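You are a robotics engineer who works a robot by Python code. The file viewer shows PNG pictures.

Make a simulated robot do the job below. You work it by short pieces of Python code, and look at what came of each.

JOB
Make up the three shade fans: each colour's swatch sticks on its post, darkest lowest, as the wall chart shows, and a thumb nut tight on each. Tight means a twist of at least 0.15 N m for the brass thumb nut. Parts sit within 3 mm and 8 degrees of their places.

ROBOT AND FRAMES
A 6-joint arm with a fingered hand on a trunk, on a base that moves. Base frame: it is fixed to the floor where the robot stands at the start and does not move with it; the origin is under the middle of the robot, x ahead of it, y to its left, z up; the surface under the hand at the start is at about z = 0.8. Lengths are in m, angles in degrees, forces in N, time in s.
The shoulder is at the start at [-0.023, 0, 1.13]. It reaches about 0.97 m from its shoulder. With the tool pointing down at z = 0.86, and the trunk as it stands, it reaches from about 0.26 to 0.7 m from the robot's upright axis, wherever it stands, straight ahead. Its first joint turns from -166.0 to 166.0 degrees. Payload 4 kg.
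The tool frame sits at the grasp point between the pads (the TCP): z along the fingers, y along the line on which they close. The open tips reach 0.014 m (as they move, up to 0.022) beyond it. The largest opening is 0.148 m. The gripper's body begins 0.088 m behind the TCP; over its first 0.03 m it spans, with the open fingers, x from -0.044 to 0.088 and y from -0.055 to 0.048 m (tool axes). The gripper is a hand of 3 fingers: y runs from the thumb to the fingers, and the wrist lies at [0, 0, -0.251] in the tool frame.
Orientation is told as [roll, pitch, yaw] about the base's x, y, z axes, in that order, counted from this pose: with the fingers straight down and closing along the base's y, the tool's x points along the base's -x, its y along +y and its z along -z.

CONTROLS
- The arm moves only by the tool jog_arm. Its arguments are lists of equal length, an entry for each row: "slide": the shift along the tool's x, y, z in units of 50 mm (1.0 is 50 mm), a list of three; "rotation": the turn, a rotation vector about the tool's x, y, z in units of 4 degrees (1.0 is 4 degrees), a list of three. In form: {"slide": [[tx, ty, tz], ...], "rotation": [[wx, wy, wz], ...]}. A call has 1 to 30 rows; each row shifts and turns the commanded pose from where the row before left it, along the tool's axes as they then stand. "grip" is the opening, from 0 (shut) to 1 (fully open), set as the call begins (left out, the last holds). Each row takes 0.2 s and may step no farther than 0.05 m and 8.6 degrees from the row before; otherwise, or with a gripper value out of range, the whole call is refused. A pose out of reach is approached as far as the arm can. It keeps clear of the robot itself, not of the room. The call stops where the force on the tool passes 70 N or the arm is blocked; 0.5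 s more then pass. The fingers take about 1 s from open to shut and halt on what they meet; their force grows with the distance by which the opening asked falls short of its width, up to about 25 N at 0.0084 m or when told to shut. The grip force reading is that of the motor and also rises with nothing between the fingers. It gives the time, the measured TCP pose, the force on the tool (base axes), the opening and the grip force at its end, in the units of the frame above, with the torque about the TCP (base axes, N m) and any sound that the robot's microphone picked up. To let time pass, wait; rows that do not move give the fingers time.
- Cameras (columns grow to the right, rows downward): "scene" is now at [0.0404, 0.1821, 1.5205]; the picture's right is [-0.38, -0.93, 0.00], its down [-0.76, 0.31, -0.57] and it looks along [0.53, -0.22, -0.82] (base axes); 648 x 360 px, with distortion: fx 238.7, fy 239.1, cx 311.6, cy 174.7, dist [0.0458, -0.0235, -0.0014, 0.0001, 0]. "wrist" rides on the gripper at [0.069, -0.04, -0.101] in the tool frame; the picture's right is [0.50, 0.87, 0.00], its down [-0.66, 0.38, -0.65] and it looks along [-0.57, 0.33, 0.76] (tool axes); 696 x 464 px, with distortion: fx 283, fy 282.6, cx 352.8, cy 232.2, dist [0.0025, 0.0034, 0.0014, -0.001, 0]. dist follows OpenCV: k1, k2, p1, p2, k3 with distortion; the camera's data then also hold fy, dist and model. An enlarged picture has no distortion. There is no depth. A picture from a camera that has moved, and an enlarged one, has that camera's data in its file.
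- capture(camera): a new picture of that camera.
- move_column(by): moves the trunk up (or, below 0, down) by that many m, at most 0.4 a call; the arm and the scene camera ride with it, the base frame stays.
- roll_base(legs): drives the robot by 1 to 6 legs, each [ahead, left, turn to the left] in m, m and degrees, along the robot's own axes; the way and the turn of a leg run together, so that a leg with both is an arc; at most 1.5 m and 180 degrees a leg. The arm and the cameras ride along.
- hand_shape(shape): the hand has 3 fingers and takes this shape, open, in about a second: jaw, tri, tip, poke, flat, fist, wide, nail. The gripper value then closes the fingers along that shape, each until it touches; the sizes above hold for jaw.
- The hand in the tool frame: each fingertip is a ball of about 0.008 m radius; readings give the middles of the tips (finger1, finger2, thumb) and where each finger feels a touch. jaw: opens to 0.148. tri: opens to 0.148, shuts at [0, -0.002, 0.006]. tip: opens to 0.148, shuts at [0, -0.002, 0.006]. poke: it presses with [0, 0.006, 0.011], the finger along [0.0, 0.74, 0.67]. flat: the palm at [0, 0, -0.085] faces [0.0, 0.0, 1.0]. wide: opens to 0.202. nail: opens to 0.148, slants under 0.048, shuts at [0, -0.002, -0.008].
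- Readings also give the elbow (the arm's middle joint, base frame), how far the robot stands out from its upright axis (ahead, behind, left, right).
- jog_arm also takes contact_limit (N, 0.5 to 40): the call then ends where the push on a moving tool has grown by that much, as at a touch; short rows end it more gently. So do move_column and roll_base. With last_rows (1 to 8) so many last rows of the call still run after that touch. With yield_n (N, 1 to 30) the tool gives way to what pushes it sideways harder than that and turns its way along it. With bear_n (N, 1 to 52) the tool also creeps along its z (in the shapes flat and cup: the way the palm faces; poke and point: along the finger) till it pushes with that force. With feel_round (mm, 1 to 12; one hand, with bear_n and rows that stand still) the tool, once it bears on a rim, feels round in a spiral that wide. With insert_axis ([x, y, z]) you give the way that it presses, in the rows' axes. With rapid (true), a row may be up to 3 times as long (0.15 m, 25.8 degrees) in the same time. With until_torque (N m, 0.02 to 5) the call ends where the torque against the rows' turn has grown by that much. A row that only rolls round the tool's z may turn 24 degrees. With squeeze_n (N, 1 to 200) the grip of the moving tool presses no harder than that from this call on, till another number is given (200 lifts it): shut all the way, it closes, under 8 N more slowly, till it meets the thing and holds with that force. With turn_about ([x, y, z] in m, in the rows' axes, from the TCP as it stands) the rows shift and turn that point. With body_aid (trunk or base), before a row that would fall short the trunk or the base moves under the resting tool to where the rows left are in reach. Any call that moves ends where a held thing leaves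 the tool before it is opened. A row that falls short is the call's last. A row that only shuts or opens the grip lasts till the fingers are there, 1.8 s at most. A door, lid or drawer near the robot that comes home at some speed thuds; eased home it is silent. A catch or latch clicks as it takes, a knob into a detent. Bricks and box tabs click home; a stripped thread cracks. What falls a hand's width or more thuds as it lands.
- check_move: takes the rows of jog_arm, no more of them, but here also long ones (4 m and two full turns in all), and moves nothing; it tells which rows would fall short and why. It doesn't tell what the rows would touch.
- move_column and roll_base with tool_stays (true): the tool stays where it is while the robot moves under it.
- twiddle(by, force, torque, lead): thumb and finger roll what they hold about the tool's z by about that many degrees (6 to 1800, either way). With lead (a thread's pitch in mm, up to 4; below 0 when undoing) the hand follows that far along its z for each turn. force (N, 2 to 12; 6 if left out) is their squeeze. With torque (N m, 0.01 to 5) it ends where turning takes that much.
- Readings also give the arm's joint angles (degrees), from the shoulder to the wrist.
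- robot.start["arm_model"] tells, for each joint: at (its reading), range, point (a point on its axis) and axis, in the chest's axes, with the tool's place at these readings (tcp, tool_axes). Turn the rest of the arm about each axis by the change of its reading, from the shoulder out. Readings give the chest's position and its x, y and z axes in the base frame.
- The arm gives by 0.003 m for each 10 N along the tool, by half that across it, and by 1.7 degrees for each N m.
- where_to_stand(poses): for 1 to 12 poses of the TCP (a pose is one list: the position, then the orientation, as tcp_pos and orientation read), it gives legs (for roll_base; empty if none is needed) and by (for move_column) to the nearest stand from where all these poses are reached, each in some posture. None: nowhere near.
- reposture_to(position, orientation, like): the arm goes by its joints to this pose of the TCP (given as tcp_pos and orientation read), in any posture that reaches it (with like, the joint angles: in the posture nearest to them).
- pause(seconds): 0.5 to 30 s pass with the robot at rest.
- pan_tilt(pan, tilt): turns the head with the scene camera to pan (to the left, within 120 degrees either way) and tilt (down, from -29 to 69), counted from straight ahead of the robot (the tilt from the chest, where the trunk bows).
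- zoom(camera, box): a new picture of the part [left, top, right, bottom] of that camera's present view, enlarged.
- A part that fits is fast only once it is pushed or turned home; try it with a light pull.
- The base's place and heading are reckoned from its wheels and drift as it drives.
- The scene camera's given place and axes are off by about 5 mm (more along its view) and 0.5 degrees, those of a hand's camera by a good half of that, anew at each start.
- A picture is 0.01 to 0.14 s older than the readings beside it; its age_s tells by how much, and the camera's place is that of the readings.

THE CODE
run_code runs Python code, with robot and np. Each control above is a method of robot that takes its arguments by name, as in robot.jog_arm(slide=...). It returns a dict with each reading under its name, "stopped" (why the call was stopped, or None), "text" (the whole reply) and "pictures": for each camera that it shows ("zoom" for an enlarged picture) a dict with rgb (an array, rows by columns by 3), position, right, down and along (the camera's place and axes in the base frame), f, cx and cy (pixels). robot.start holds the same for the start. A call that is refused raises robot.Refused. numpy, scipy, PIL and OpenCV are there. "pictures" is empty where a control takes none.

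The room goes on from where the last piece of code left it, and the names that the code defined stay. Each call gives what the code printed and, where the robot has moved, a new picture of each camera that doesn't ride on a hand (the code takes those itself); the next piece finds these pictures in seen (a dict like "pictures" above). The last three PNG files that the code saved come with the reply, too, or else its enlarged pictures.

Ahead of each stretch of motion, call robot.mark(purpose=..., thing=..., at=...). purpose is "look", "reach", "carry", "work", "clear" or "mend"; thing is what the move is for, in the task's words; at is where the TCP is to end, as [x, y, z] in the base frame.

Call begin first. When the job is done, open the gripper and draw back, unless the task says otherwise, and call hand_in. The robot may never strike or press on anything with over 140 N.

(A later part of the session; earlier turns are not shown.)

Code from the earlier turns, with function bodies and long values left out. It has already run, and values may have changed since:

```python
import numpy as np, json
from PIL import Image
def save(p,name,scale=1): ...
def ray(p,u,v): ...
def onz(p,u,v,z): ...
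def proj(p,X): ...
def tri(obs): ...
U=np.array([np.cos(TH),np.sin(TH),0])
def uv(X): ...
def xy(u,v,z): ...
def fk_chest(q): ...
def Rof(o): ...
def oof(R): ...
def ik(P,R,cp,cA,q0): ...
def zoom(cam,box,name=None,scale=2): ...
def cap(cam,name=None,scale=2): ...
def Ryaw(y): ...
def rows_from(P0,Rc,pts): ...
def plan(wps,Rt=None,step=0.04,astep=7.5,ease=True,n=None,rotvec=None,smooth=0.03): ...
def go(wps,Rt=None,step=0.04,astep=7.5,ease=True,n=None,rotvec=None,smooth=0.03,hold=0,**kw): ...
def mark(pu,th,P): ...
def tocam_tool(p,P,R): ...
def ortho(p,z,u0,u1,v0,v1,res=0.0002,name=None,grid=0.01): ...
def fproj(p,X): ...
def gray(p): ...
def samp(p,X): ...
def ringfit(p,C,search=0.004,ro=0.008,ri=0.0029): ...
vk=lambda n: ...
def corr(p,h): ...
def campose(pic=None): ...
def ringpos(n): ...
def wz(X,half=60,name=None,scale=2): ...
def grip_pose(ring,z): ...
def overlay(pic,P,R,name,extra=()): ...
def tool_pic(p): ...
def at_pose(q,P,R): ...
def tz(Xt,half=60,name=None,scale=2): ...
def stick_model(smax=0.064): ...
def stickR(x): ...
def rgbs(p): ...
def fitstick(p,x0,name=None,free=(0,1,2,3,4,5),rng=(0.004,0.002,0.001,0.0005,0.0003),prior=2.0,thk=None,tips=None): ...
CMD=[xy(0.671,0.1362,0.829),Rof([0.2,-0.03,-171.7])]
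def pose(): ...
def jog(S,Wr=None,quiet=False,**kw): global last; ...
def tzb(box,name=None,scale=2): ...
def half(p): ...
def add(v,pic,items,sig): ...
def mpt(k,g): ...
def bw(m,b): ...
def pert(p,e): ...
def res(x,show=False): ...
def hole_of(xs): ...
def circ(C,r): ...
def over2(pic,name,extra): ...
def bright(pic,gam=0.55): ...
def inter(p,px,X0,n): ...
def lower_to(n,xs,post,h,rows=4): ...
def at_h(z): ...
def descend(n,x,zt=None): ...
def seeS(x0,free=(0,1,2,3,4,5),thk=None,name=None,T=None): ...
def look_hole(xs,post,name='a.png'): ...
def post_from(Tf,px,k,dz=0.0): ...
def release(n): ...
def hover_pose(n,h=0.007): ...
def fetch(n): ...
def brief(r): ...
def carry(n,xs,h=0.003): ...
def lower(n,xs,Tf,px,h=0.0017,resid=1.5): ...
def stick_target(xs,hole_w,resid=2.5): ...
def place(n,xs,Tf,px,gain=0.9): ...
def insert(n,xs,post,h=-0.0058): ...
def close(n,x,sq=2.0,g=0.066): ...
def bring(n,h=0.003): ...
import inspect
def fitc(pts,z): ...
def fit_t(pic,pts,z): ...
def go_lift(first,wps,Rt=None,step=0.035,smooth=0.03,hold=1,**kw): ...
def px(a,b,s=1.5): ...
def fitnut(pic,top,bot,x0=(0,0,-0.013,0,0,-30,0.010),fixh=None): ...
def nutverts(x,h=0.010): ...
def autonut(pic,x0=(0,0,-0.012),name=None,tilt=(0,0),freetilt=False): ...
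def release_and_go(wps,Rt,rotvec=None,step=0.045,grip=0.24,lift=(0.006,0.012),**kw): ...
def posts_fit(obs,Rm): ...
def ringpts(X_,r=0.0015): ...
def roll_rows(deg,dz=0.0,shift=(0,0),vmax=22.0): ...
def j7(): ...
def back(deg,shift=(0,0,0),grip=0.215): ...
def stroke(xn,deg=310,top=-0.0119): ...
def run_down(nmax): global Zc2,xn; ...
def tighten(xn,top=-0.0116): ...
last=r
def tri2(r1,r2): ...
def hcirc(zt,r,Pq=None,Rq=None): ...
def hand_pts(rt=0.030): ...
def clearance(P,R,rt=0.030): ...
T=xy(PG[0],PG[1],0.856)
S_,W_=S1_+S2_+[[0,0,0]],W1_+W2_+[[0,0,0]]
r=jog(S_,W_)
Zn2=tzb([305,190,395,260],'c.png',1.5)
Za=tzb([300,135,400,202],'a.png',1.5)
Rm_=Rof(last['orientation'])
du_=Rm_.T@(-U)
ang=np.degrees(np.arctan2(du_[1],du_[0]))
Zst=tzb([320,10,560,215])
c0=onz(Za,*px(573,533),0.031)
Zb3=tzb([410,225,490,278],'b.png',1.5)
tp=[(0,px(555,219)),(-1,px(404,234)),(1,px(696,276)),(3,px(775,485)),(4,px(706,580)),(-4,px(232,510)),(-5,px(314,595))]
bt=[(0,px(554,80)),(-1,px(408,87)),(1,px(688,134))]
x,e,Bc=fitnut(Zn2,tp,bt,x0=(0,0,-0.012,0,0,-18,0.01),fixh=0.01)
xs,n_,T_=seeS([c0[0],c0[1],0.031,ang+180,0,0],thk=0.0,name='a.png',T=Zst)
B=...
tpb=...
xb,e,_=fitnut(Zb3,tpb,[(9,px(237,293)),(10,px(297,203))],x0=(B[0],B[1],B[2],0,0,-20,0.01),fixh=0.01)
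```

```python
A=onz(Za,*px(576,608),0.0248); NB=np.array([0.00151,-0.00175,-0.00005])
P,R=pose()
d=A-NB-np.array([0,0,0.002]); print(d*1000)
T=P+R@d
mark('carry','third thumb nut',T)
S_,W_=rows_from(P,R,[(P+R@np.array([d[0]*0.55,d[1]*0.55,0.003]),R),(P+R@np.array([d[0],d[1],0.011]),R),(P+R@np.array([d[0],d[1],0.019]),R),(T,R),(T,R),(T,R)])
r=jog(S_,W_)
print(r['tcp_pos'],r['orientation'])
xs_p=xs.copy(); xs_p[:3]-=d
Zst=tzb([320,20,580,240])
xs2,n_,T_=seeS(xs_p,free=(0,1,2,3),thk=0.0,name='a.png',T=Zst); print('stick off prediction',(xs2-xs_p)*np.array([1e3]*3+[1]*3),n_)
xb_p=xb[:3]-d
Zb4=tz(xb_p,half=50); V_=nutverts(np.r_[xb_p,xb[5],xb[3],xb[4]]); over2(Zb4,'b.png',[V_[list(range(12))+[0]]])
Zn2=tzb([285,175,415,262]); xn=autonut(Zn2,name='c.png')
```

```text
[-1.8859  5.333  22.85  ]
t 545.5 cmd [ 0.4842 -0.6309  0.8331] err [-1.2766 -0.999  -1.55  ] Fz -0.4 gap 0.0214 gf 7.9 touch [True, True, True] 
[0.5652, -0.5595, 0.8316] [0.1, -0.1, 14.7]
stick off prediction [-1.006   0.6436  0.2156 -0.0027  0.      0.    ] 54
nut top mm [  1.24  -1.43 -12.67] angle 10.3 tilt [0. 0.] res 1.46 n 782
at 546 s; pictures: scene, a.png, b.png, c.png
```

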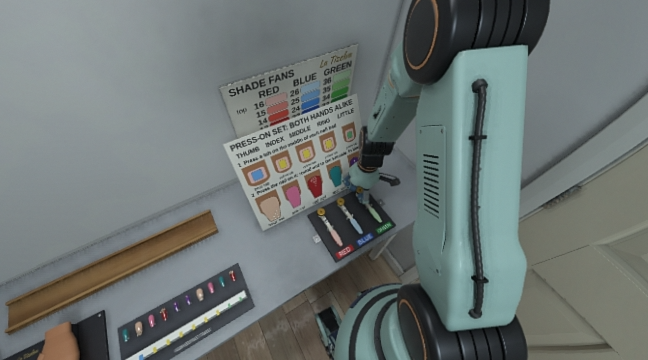

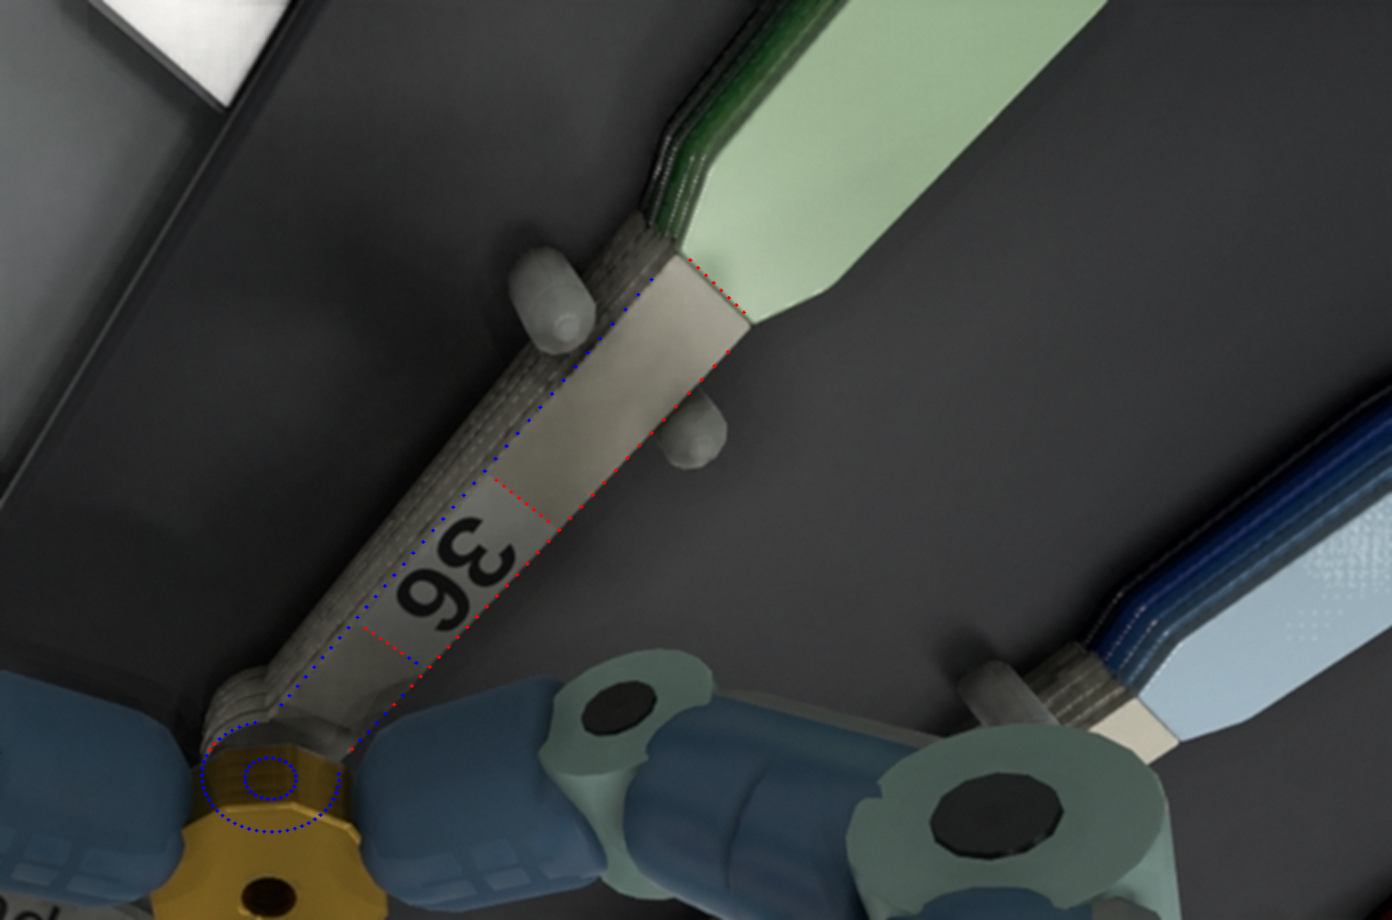

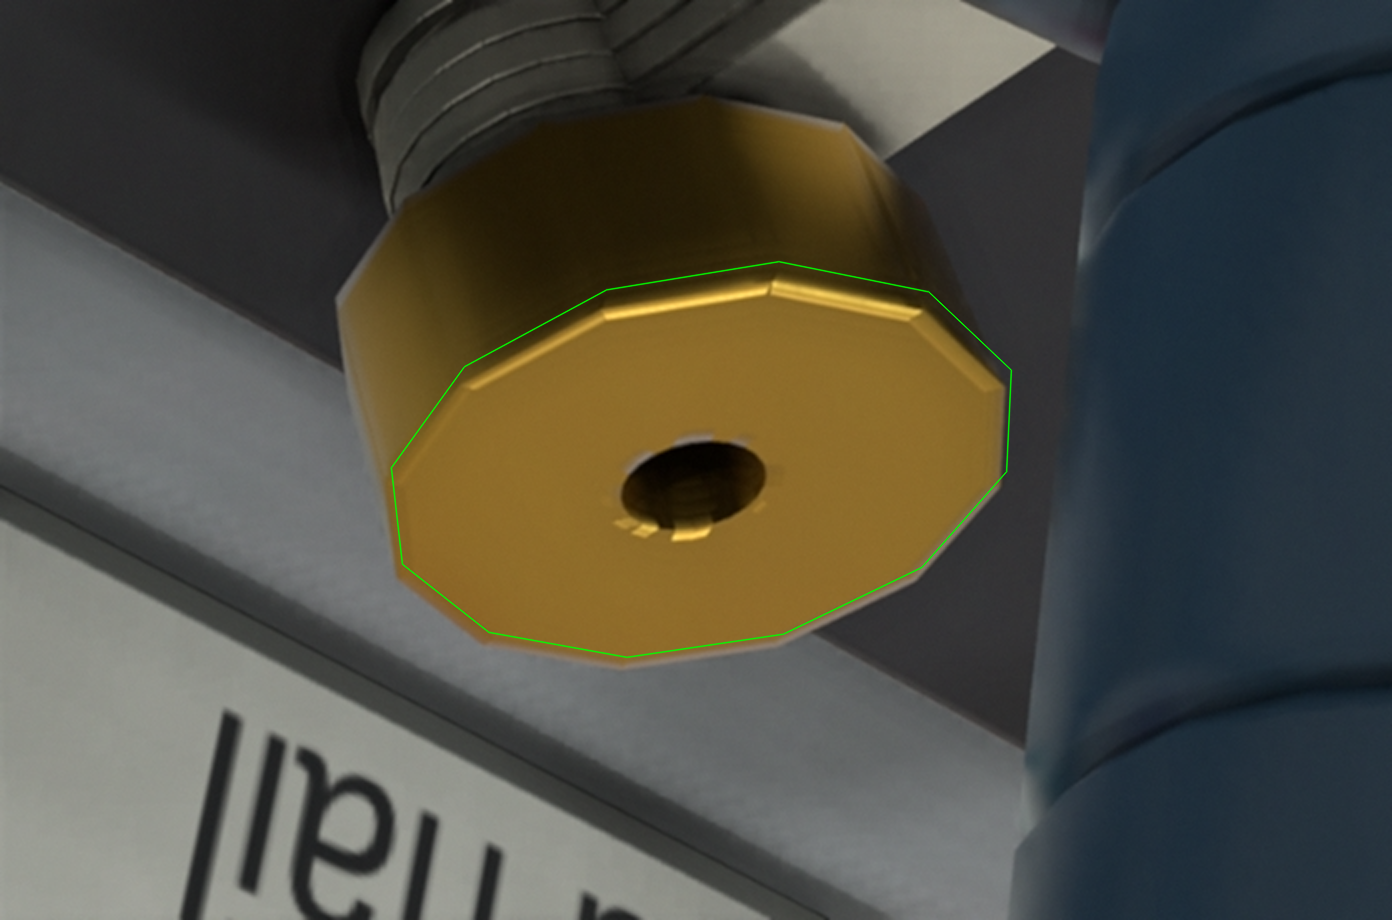

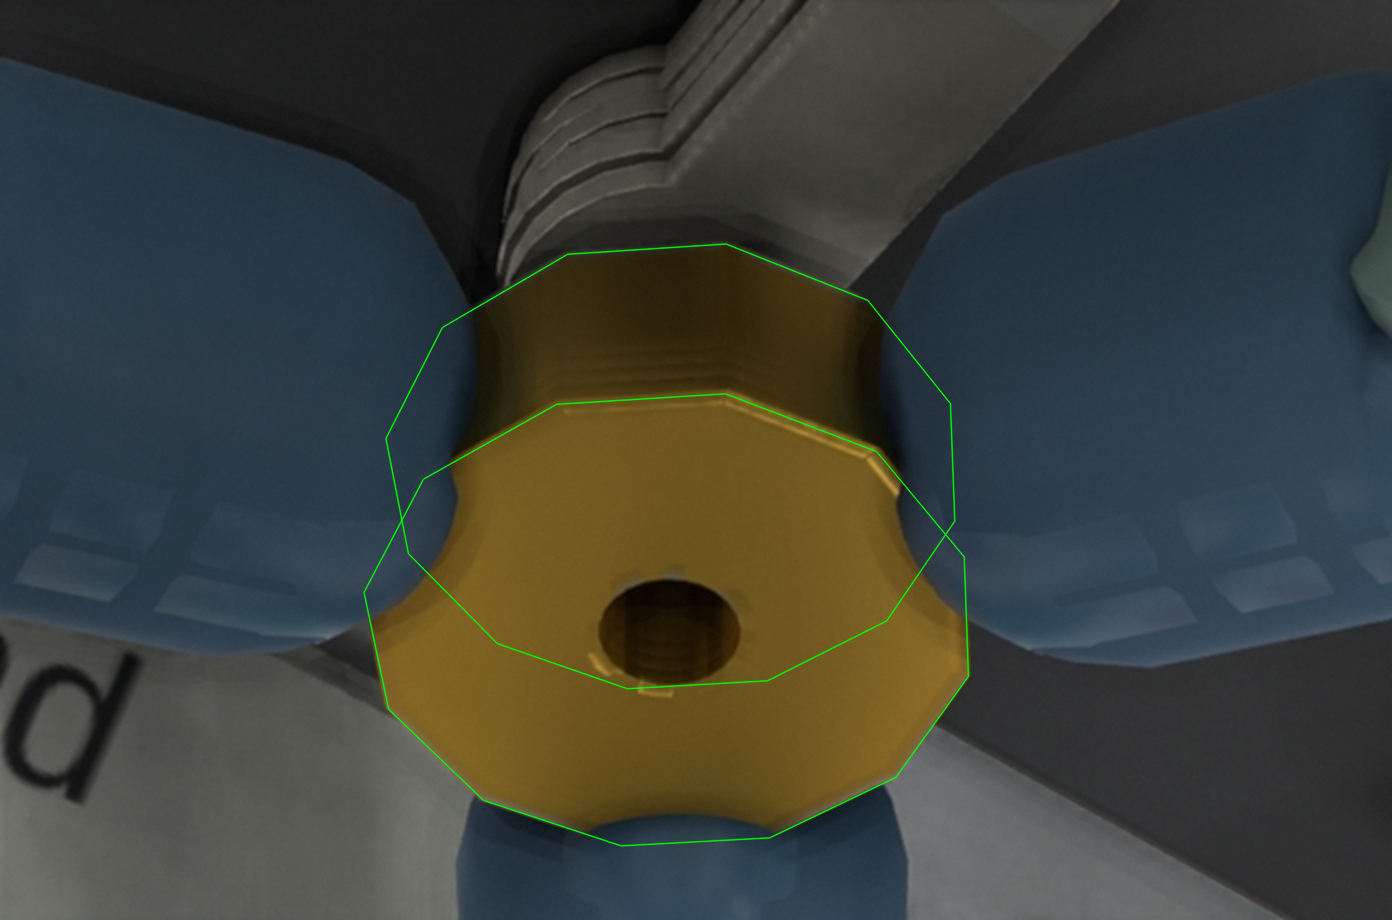

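```python
P,R=pose()
mark('carry','third thumb nut',P+R@np.array([-0.0009,0.0006,0.006]))
r=jog([[-0.018,0.012,0.016]]+[[0,0,0.03]]*2+[[0,0,0.02]]*5,contact_limit=2.0)
print({k:r.get(k) for k in ('force','tcp_pos','orientation','gripper_force','touch','sound')})
dz=P[2]-pose()[0][2]; print('went',dz)
xs_p=xs2.copy(); xs_p[:3]-=np.array([-0.0009,0.0006,dz])
Zst=tzb([320,30,590,250])
xs3,n_,T_=seeS(xs_p,free=(0,1,2,3),thk=0.0,name='a.png',T=Zst); print('stick',xs3[:3]*1000,'off prediction',(xs3-xs_p)*np.array([1e3]*3+[1]*3),n_)
Zn2=tzb([285,175,415,262]); xn=autonut(Zn2,name='c.png')
```

```text
t 547.3 cmd [ 0.485  -0.6302  0.8272] err [-0.5107 -1.9255  0.    ] Fz -0.2 gap 0.0205 gf 5.8 touch [True, True, True] STOP stopped in row 7: the force on the tool changed by as much as was asked; the commanded pose now lies on the row's line, as far along as the tool got
{'force': [-0.9, 0.9, -0.2], 'tcp_pos': [0.5668, -0.5595, 0.8272], 'orientation': [0.1, -0.1, 14.7], 'gripper_force': 5.8, 'touch': [[0.0117, 0.0032, -0.0088], [-0.0097, 0.0031, -0.0097], [-0.0002, -0.0138, -0.0081]], 'sound': None}
went 0.0059499999999999
stick [ 1.5297 -1.9793  3.3138] off prediction [-0.0195 -0.0944  0.2956  0.0738  0.      0.    ] 48
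nut top mm [  1.53  -1.7  -12.3 ] angle 9.5 tilt [0. 0.] res 1.95 n 793
at 547 s; pictures: scene, a.png, c.png
```

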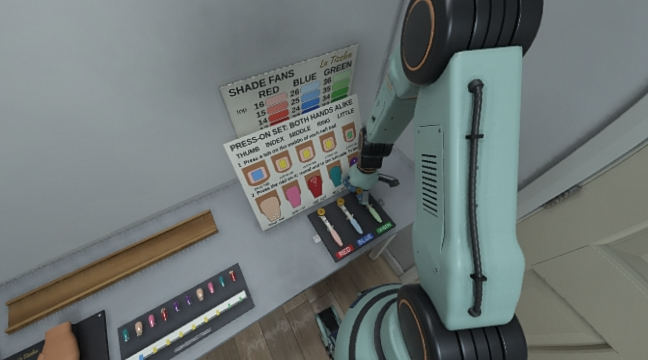

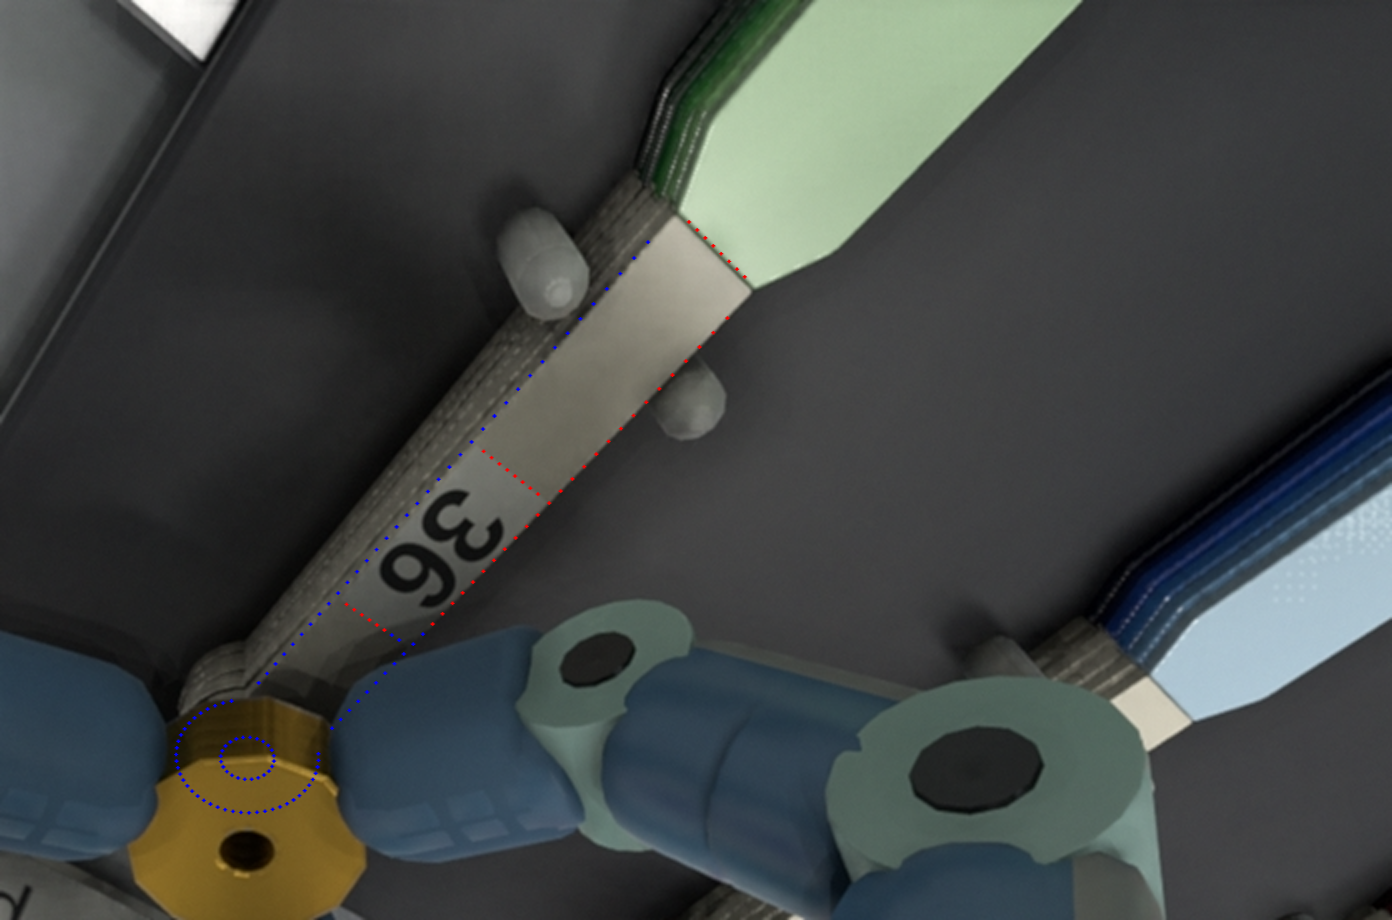

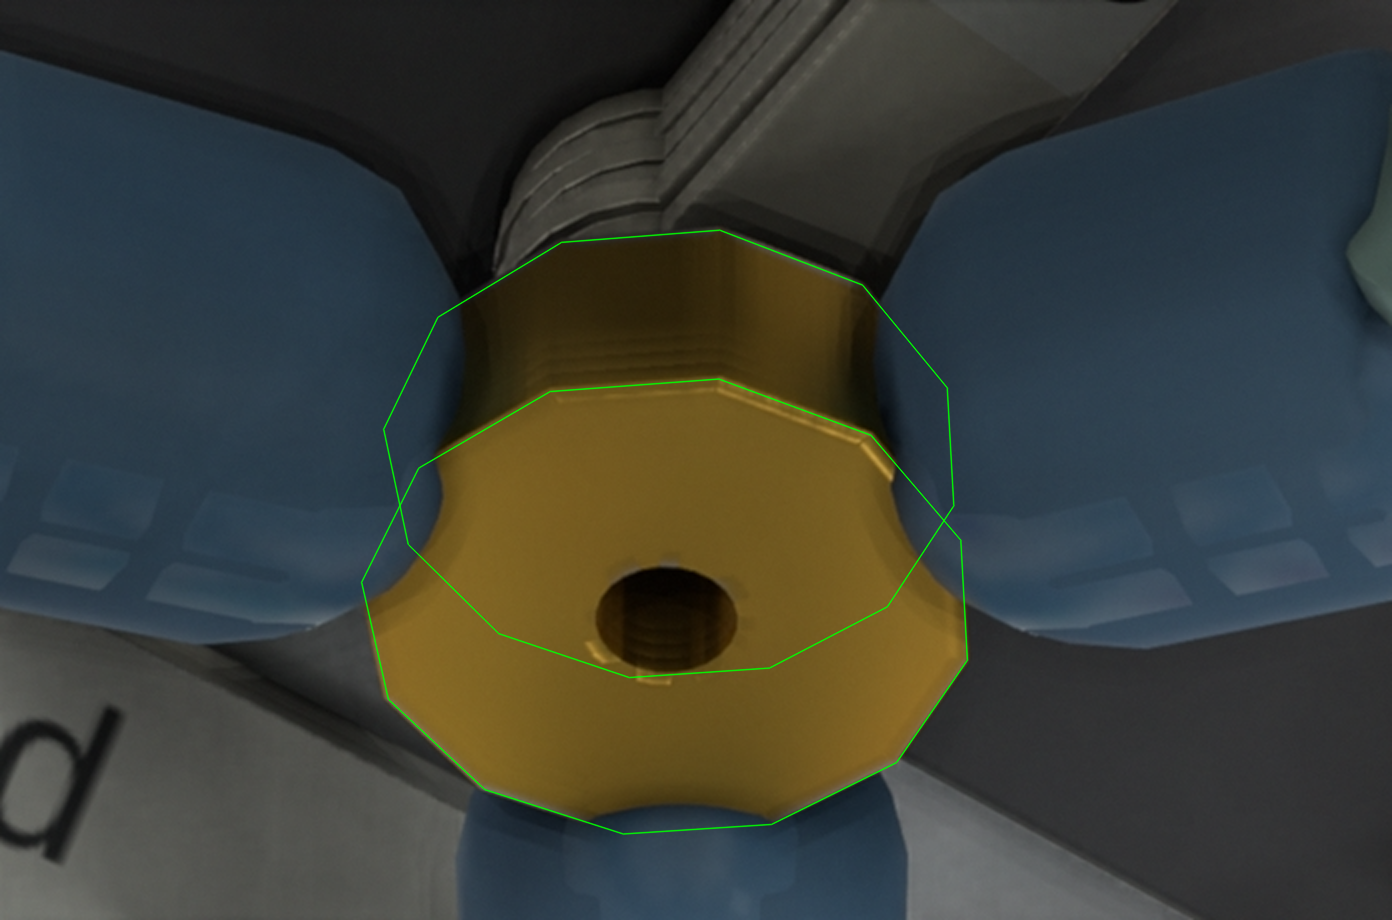

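```python
P,R=pose(); t_=np.array([0.0015,-0.0017,0])
mark('work','third thumb nut',P)
S_,W_=roll_rows(155-j7(),0.0005,vmax=14); print(len(S_))
try:
    r=jog(S_,W_,until_torque=0.13,turn_about=t_.tolist())
    CMD[0]=CMD[0]+R@t_-CMD[1]@t_
    print({k:r.get(k) for k in ('force','ft_torque','tcp_pos','orientation','gripper_force','joint angles','sound')})
except robot.Refused as e: print('refused',e)
Zc2=tzb([285,175,415,262]); xn=autonut(Zc2,name='c.png')
```

```text
23
t 552.3 cmd [ 0.485  -0.6302  0.8267] err [-3.4685 -1.4141 -0.8   ] Fz -3.5 gap 0.0208 gf 8.0 touch [True, True, True] 
{'force': [-2.8, -2.7, -3.5], 'ft_torque': [0.03, -0.02, 0.0], 'tcp_pos': [0.5638, -0.5594, 0.8259], 'orientation': [-0.3, -0.2, 91.1], 'gripper_force': 8.0, 'joint angles': [16.8, 31.4, 0.0, 125.9, 8.7, 15.7, 154.2], 'sound': None}
nut top mm [  1.98  -0.95 -12.23] angle 7.2 tilt [0. 0.] res 1.66 n 746
at 552 s; pictures: scene, c.png
```

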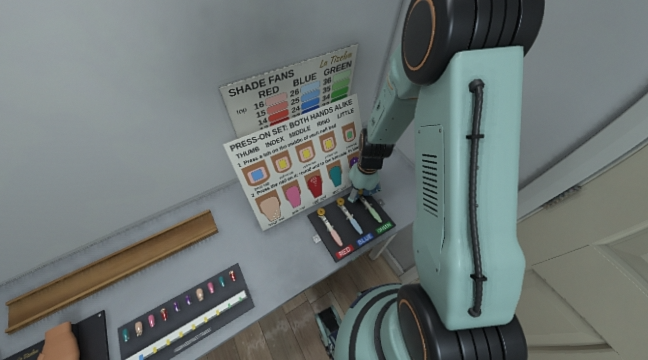

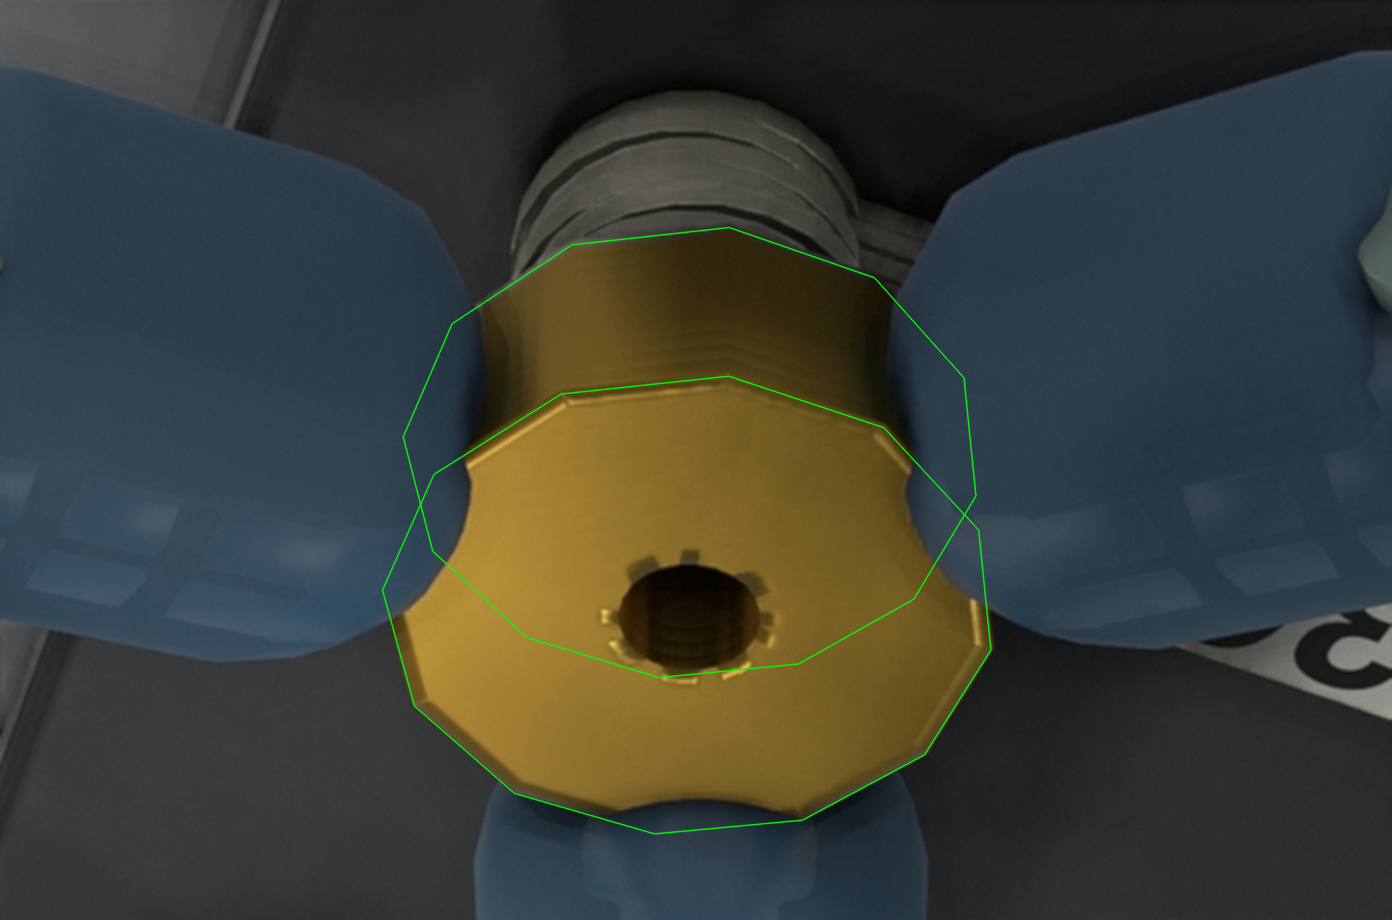

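```python
mark('work','third thumb nut',pose()[0])
r=back(j7()+155,(xn[0]*0.9,xn[1]*0.9,0))
Zc2=tzb([285,175,415,262]); xn=autonut(Zc2)
exec(inspect.getsource(mark)) if False else None
xe=run_down(4) if abs(xn[0])<0.002 and abs(xn[1])<0.002 else 'off centre'
print(xe)
save(Zc2,'c.png',1.5)
print(last['tcp_pos'],last['orientation'],last['joint angles'])
```

```text
t 557.8 cmd [ 0.4829 -0.6322  0.8267] err [ 0.1108 -0.6683 -0.    ] Fz 0.4 gap 0.0303 gf 0.0 touch [] 
nut top mm [  0.8    0.   -11.65] angle 17.4 tilt [0. 0.] res 0.82 n 878
t 562.8 cmd [ 0.4823 -0.6326  0.826 ] err [-0.8271 -1.5288  0.5275] Fz -0.6 gap 0.0189 gf 7.4 touch [True, True, True] 
nut top mm [  0.27  -0.53 -11.55] angle 15.9 tilt [0. 0.] res 1.81 n 729
 stroke 308 slip -1.5 [-1.4, -1.8, -0.6] [-0.01, -0.04, 0.04] [0.5641, -0.5619, 0.8265] None
t 567.4 cmd [ 0.4823 -0.6326  0.826 ] err [-0.4916 -0.5658  0.0275] Fz -0.8 gap 0.0314 gf 0.1 touch [] 
nut top mm [ -0.18  -0.3  -11.52] angle 25.4 tilt [0. 0.] res 0.77 n 870
t 572.5 cmd [ 0.4826 -0.6327  0.8252] err [-0.5567 -1.278  -0.355 ] Fz -0.2 gap 0.0203 gf 5.7 touch [True, True, True] 
nut top mm [  0.35  -0.26 -11.94] angle 22.3 tilt [0. 0.] res 1.95 n 745
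 stroke 310 slip -3.1 [-1.2, 0.3, -0.2] [-0.01, 0.0, 0.0] [0.5646, -0.5617, 0.8248] None
t 577.1 cmd [ 0.4826 -0.6327  0.8252] err [0.8215 0.6509 0.345 ] Fz 0.6 gap 0.0315 gf 0.1 touch [] 
nut top mm [ -0.08  -0.26 -10.84] angle 3.1 tilt [0. 0.] res 0.8 n 866
t 582.5 cmd [ 0.4828 -0.6328  0.8239] err [ 0.4068 -0.9946  0.4382] Fz -0.6 gap 0.0202 gf 8.4 touch [True, True, True] 
nut top mm [  0.02   0.38 -11.37] angle 0.9 tilt [0. 0.] res 1.81 n 751
 stroke 312 slip -2.2 [-0.7, 0.1, -0.6] [-0.03, -0.04, 0.01] [0.5657, -0.5614, 0.8243] None
t 587.1 cmd [ 0.4828 -0.6328  0.8239] err [ 1.1855 -1.2036  0.9382] Fz 0.3 gap 0.031 gf 0.1 touch [] 
nut top mm [  0.38   0.14 -10.81] angle 12.0 tilt [0. 0.] res 0.83 n 871
t 592.2 cmd [ 0.4824 -0.6329  0.8225] err [-0.1234 -0.5015  1.4518] Fz 0.8 gap 0.0203 gf 8.2 touch [True, True, True] 
nut top mm [ -0.04  -0.95 -11.79] angle 23.2 tilt [0. 0.] res 1.69 n 737
 stroke 312 slip 11.1 [-2.7, 0.7, 0.8] [0.01, 0.04, 0.1] [0.5648, -0.5611, 0.824] None
[-0.     -0.001  -0.0118 23.1672  0.      0.    ]
[0.5648, -0.5611, 0.824] [0.3, 0.1, 90.4] [16.9, 31.9, 0.0, 125.4, 7.1, 16.0, 156.5]
at 592 s; pictures: scene, c.png
```

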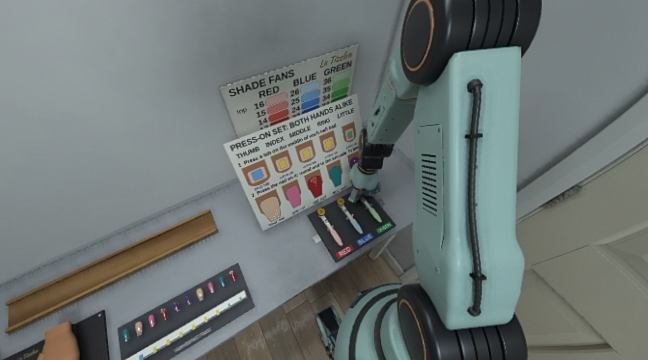

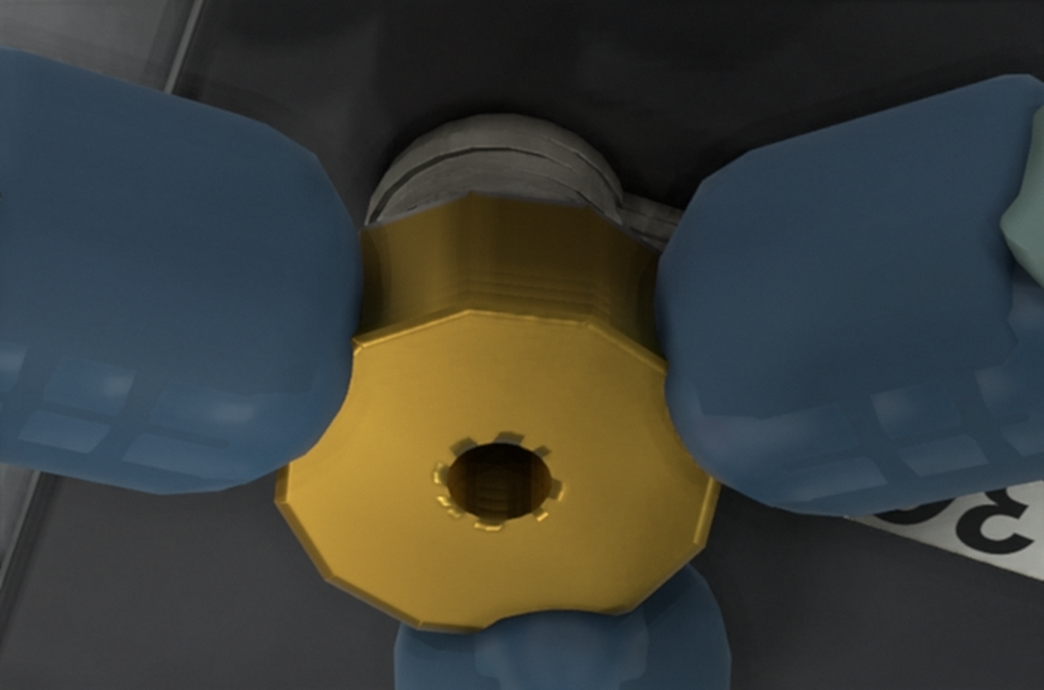

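```python
mark('work','third thumb nut',last['tcp_pos'])
r=back(48)
Zc2=tzb([285,175,415,262]); xn=autonut(Zc2)
xe=tighten(xn)
print(last['tcp_pos'],last['orientation'],last['joint angles'])
```

```text
t 594.5 cmd [ 0.4824 -0.6329  0.8225] err [ 0.6415 -0.8096  2.0518] Fz 0.5 gap 0.0314 gf 0.1 touch [] 
nut top mm [ -0.09   0.86 -11.  ] angle 10.4 tilt [0. 0.] res 0.93 n 869
t 596.5 cmd [ 0.4819 -0.6333  0.8221] err [ 0.1141 -1.7843  1.6724] Fz 0.17 gap 0.0199 gf 18.6 touch [True, True, True] 
t 603.6 cmd [ 0.4819 -0.6333  0.8221] err [0.997  0.2133 0.7724] Fz -0.1 gap 0.0195 gf 20.1 touch [True, True, True] 
nut top mm [  0.33  -1.34 -12.22] angle 3.9 tilt [0. 0.] res 1.85 n 738
turned 52.000000000000014 nut in hand 10.383540878306798 -> 3.941862924987511 torque -0.03 [0.03, 0.03, 0.24] [-3.0, 2.3, -0.1] 20.1 [[0.0119, 0.0034, -0.0049], [-0.0113, 0.0044, -0.0057], [0.0006, -0.0137, -0.0072]] None
[0.5653, -0.5607, 0.8229] [0.1, 0.0, 86.8] [16.9, 31.9, 0.0, 125.5, 7.8, 15.9, 159.3]
at 604 s; pictures: scene, c.png
```

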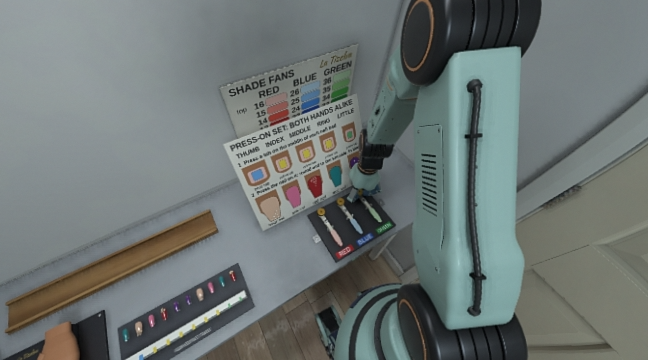

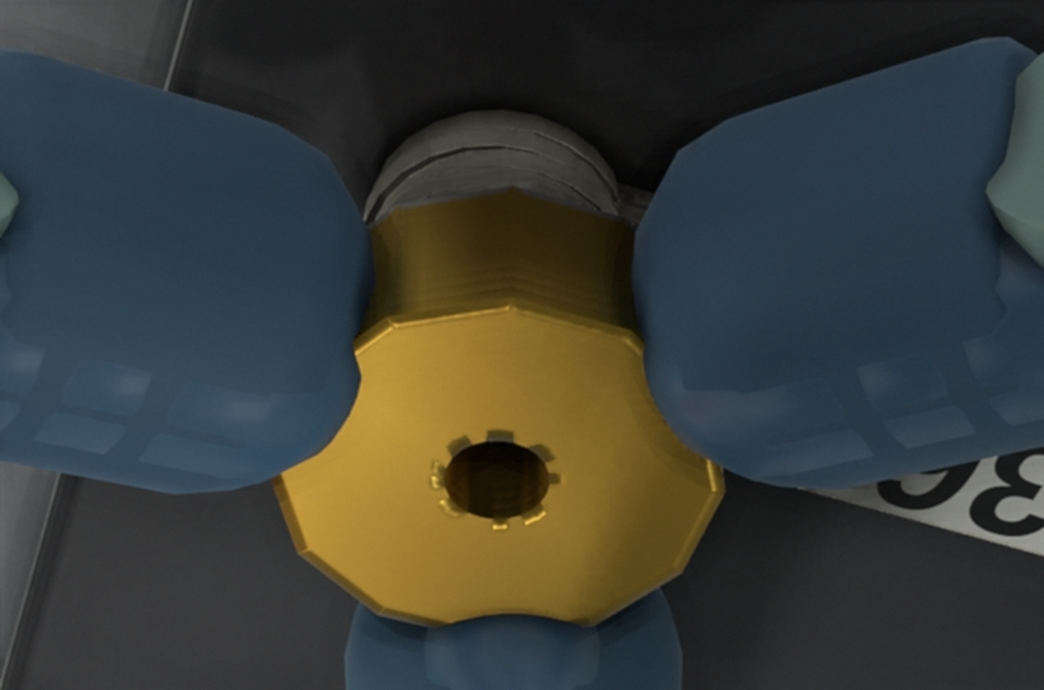

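```python
tq=[]
for i in range(4):
    r=robot.pause(seconds=0.5); tq.append(r['ft_torque'][2])
print(tq,np.mean(tq),r['mean force'],r['gripper_force'],r.get('touch'))
```

```text
[0.23, 0.23, 0.21, 0.24] 0.2275 [-2.6, 1.86, -0.39] 20.2 [[0.0124, 0.003, -0.0044], [-0.011, 0.0037, -0.0056], [0.0, -0.0136, -0.0085]]
at 606 s; pictures: scene
```

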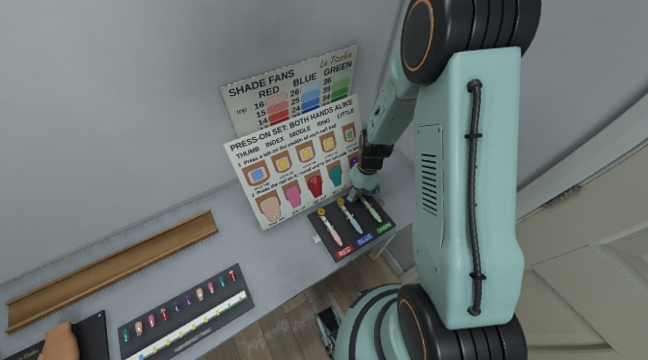

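```python
CMD[0]=np.array(last['tcp_pos']); P,R=pose(); u0=uv(P)
T=xy(0.405,-0.68,0.99)
mark('clear','third thumb nut',T)
r=jog([[0,0,0],[0,0,-0.14],[0,0,-0.3],[0,0,-0.42],[0,0,-0.3]],grip=0.24,squeeze_n=200)
r=go([xy(0.465,-0.642,0.925),T],None,step=0.03,smooth=0.04,hold=2,grip=1.0)
print(r['tcp_pos'],r['orientation'],r['force'],r.get('sound'))
W=cap('wrist','w.png',1.5)
Zs_=zoom('scene',[300,175,410,270],'s.png',2)
Zs2=zoom('scene',[308,190,385,235],'s2.png',2)
```

```text
t 607.9 cmd [ 0.4829 -0.6331  0.8809] err [-1.7279  0.6436  0.7   ] Fz -0.1 gap 0.0363 gf 0.0 touch [] 
t 609.8 cmd [ 0.405 -0.68   0.99 ] err [-1.5727 -1.0121  0.4   ] Fz 0.59 gap 0.1475 gf 0.0 touch [] 
[0.4932, -0.6191, 0.9904] [0.0, 0.0, 86.4] [0.4, 0.1, 0.6] None
at 610 s; pictures: scene, w.png, s.png, s2.png
```

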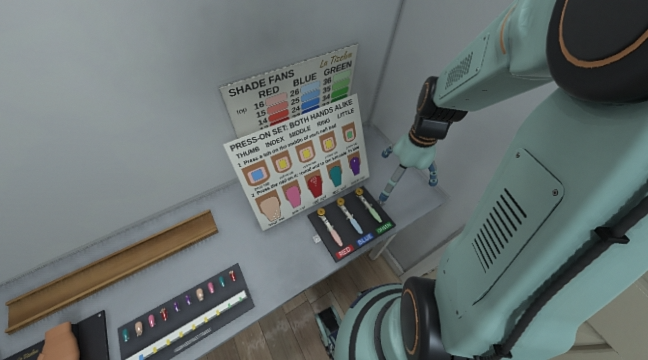

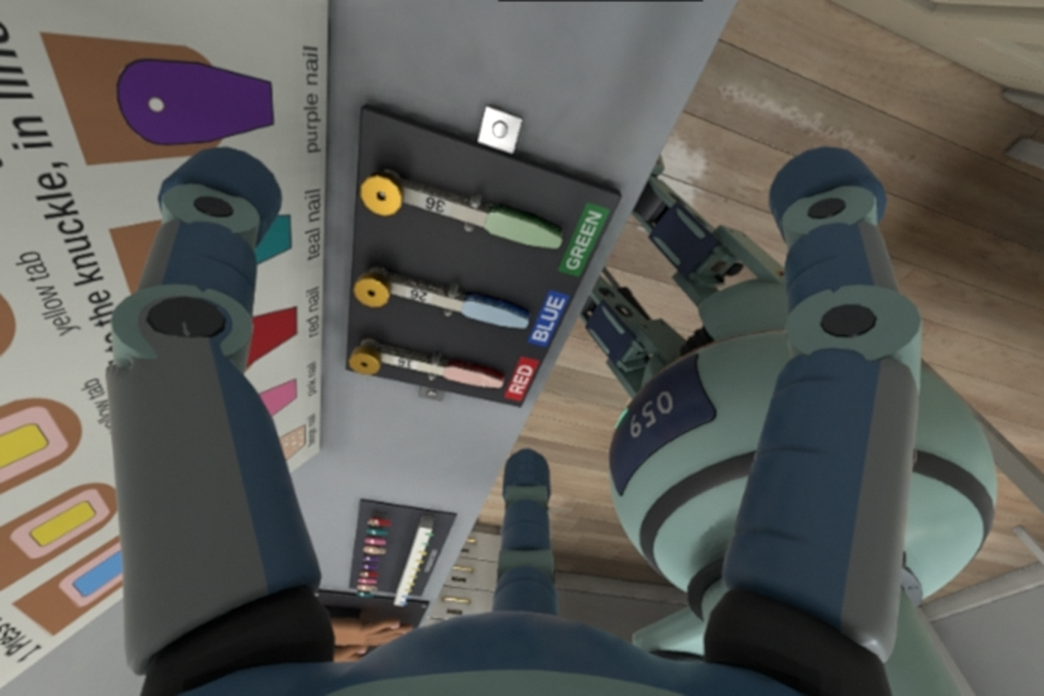

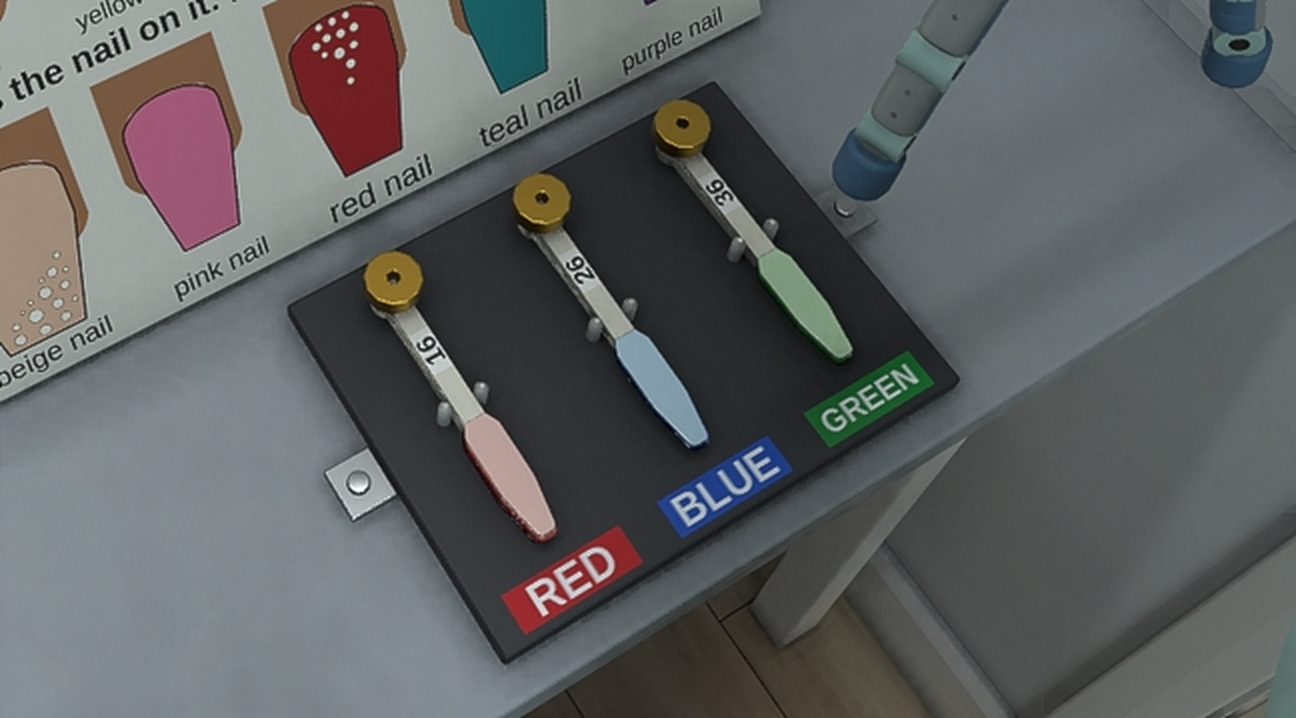

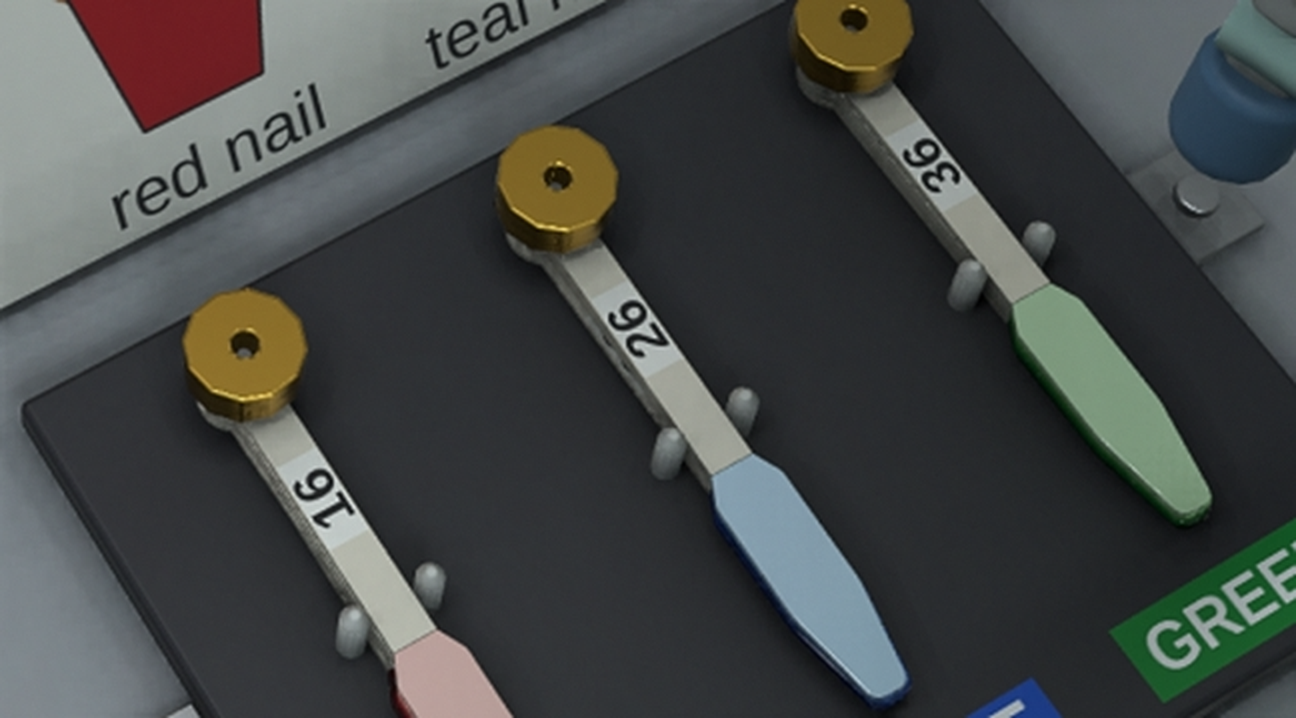

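```python
def rot_save(z,name,scale=2):
    im=Image.fromarray(bright(z,0.8)['rgb']).rotate(180); im.resize((int(im.width*scale),int(im.height*scale)),Image.LANCZOS).save(name)
rot_save(zoom('wrist',[232,100,392,207]),'a.png')
rot_save(zoom('wrist',[222,165,372,265]),'b.png')
zoom('scene',[0,190,290,360],'c.png',2)
Wq=at_pose(tool_pic(W),np.array(last['tcp_pos']),Rof(last['orientation']))
print('card corners now',uv(onz(Wq,320/1.5,452/1.5,0.804)))
```

```text
card corners now [ 0.5236 -0.2917  0.804 ]
at 610 s; pictures: a.png, b.png, c.png
```

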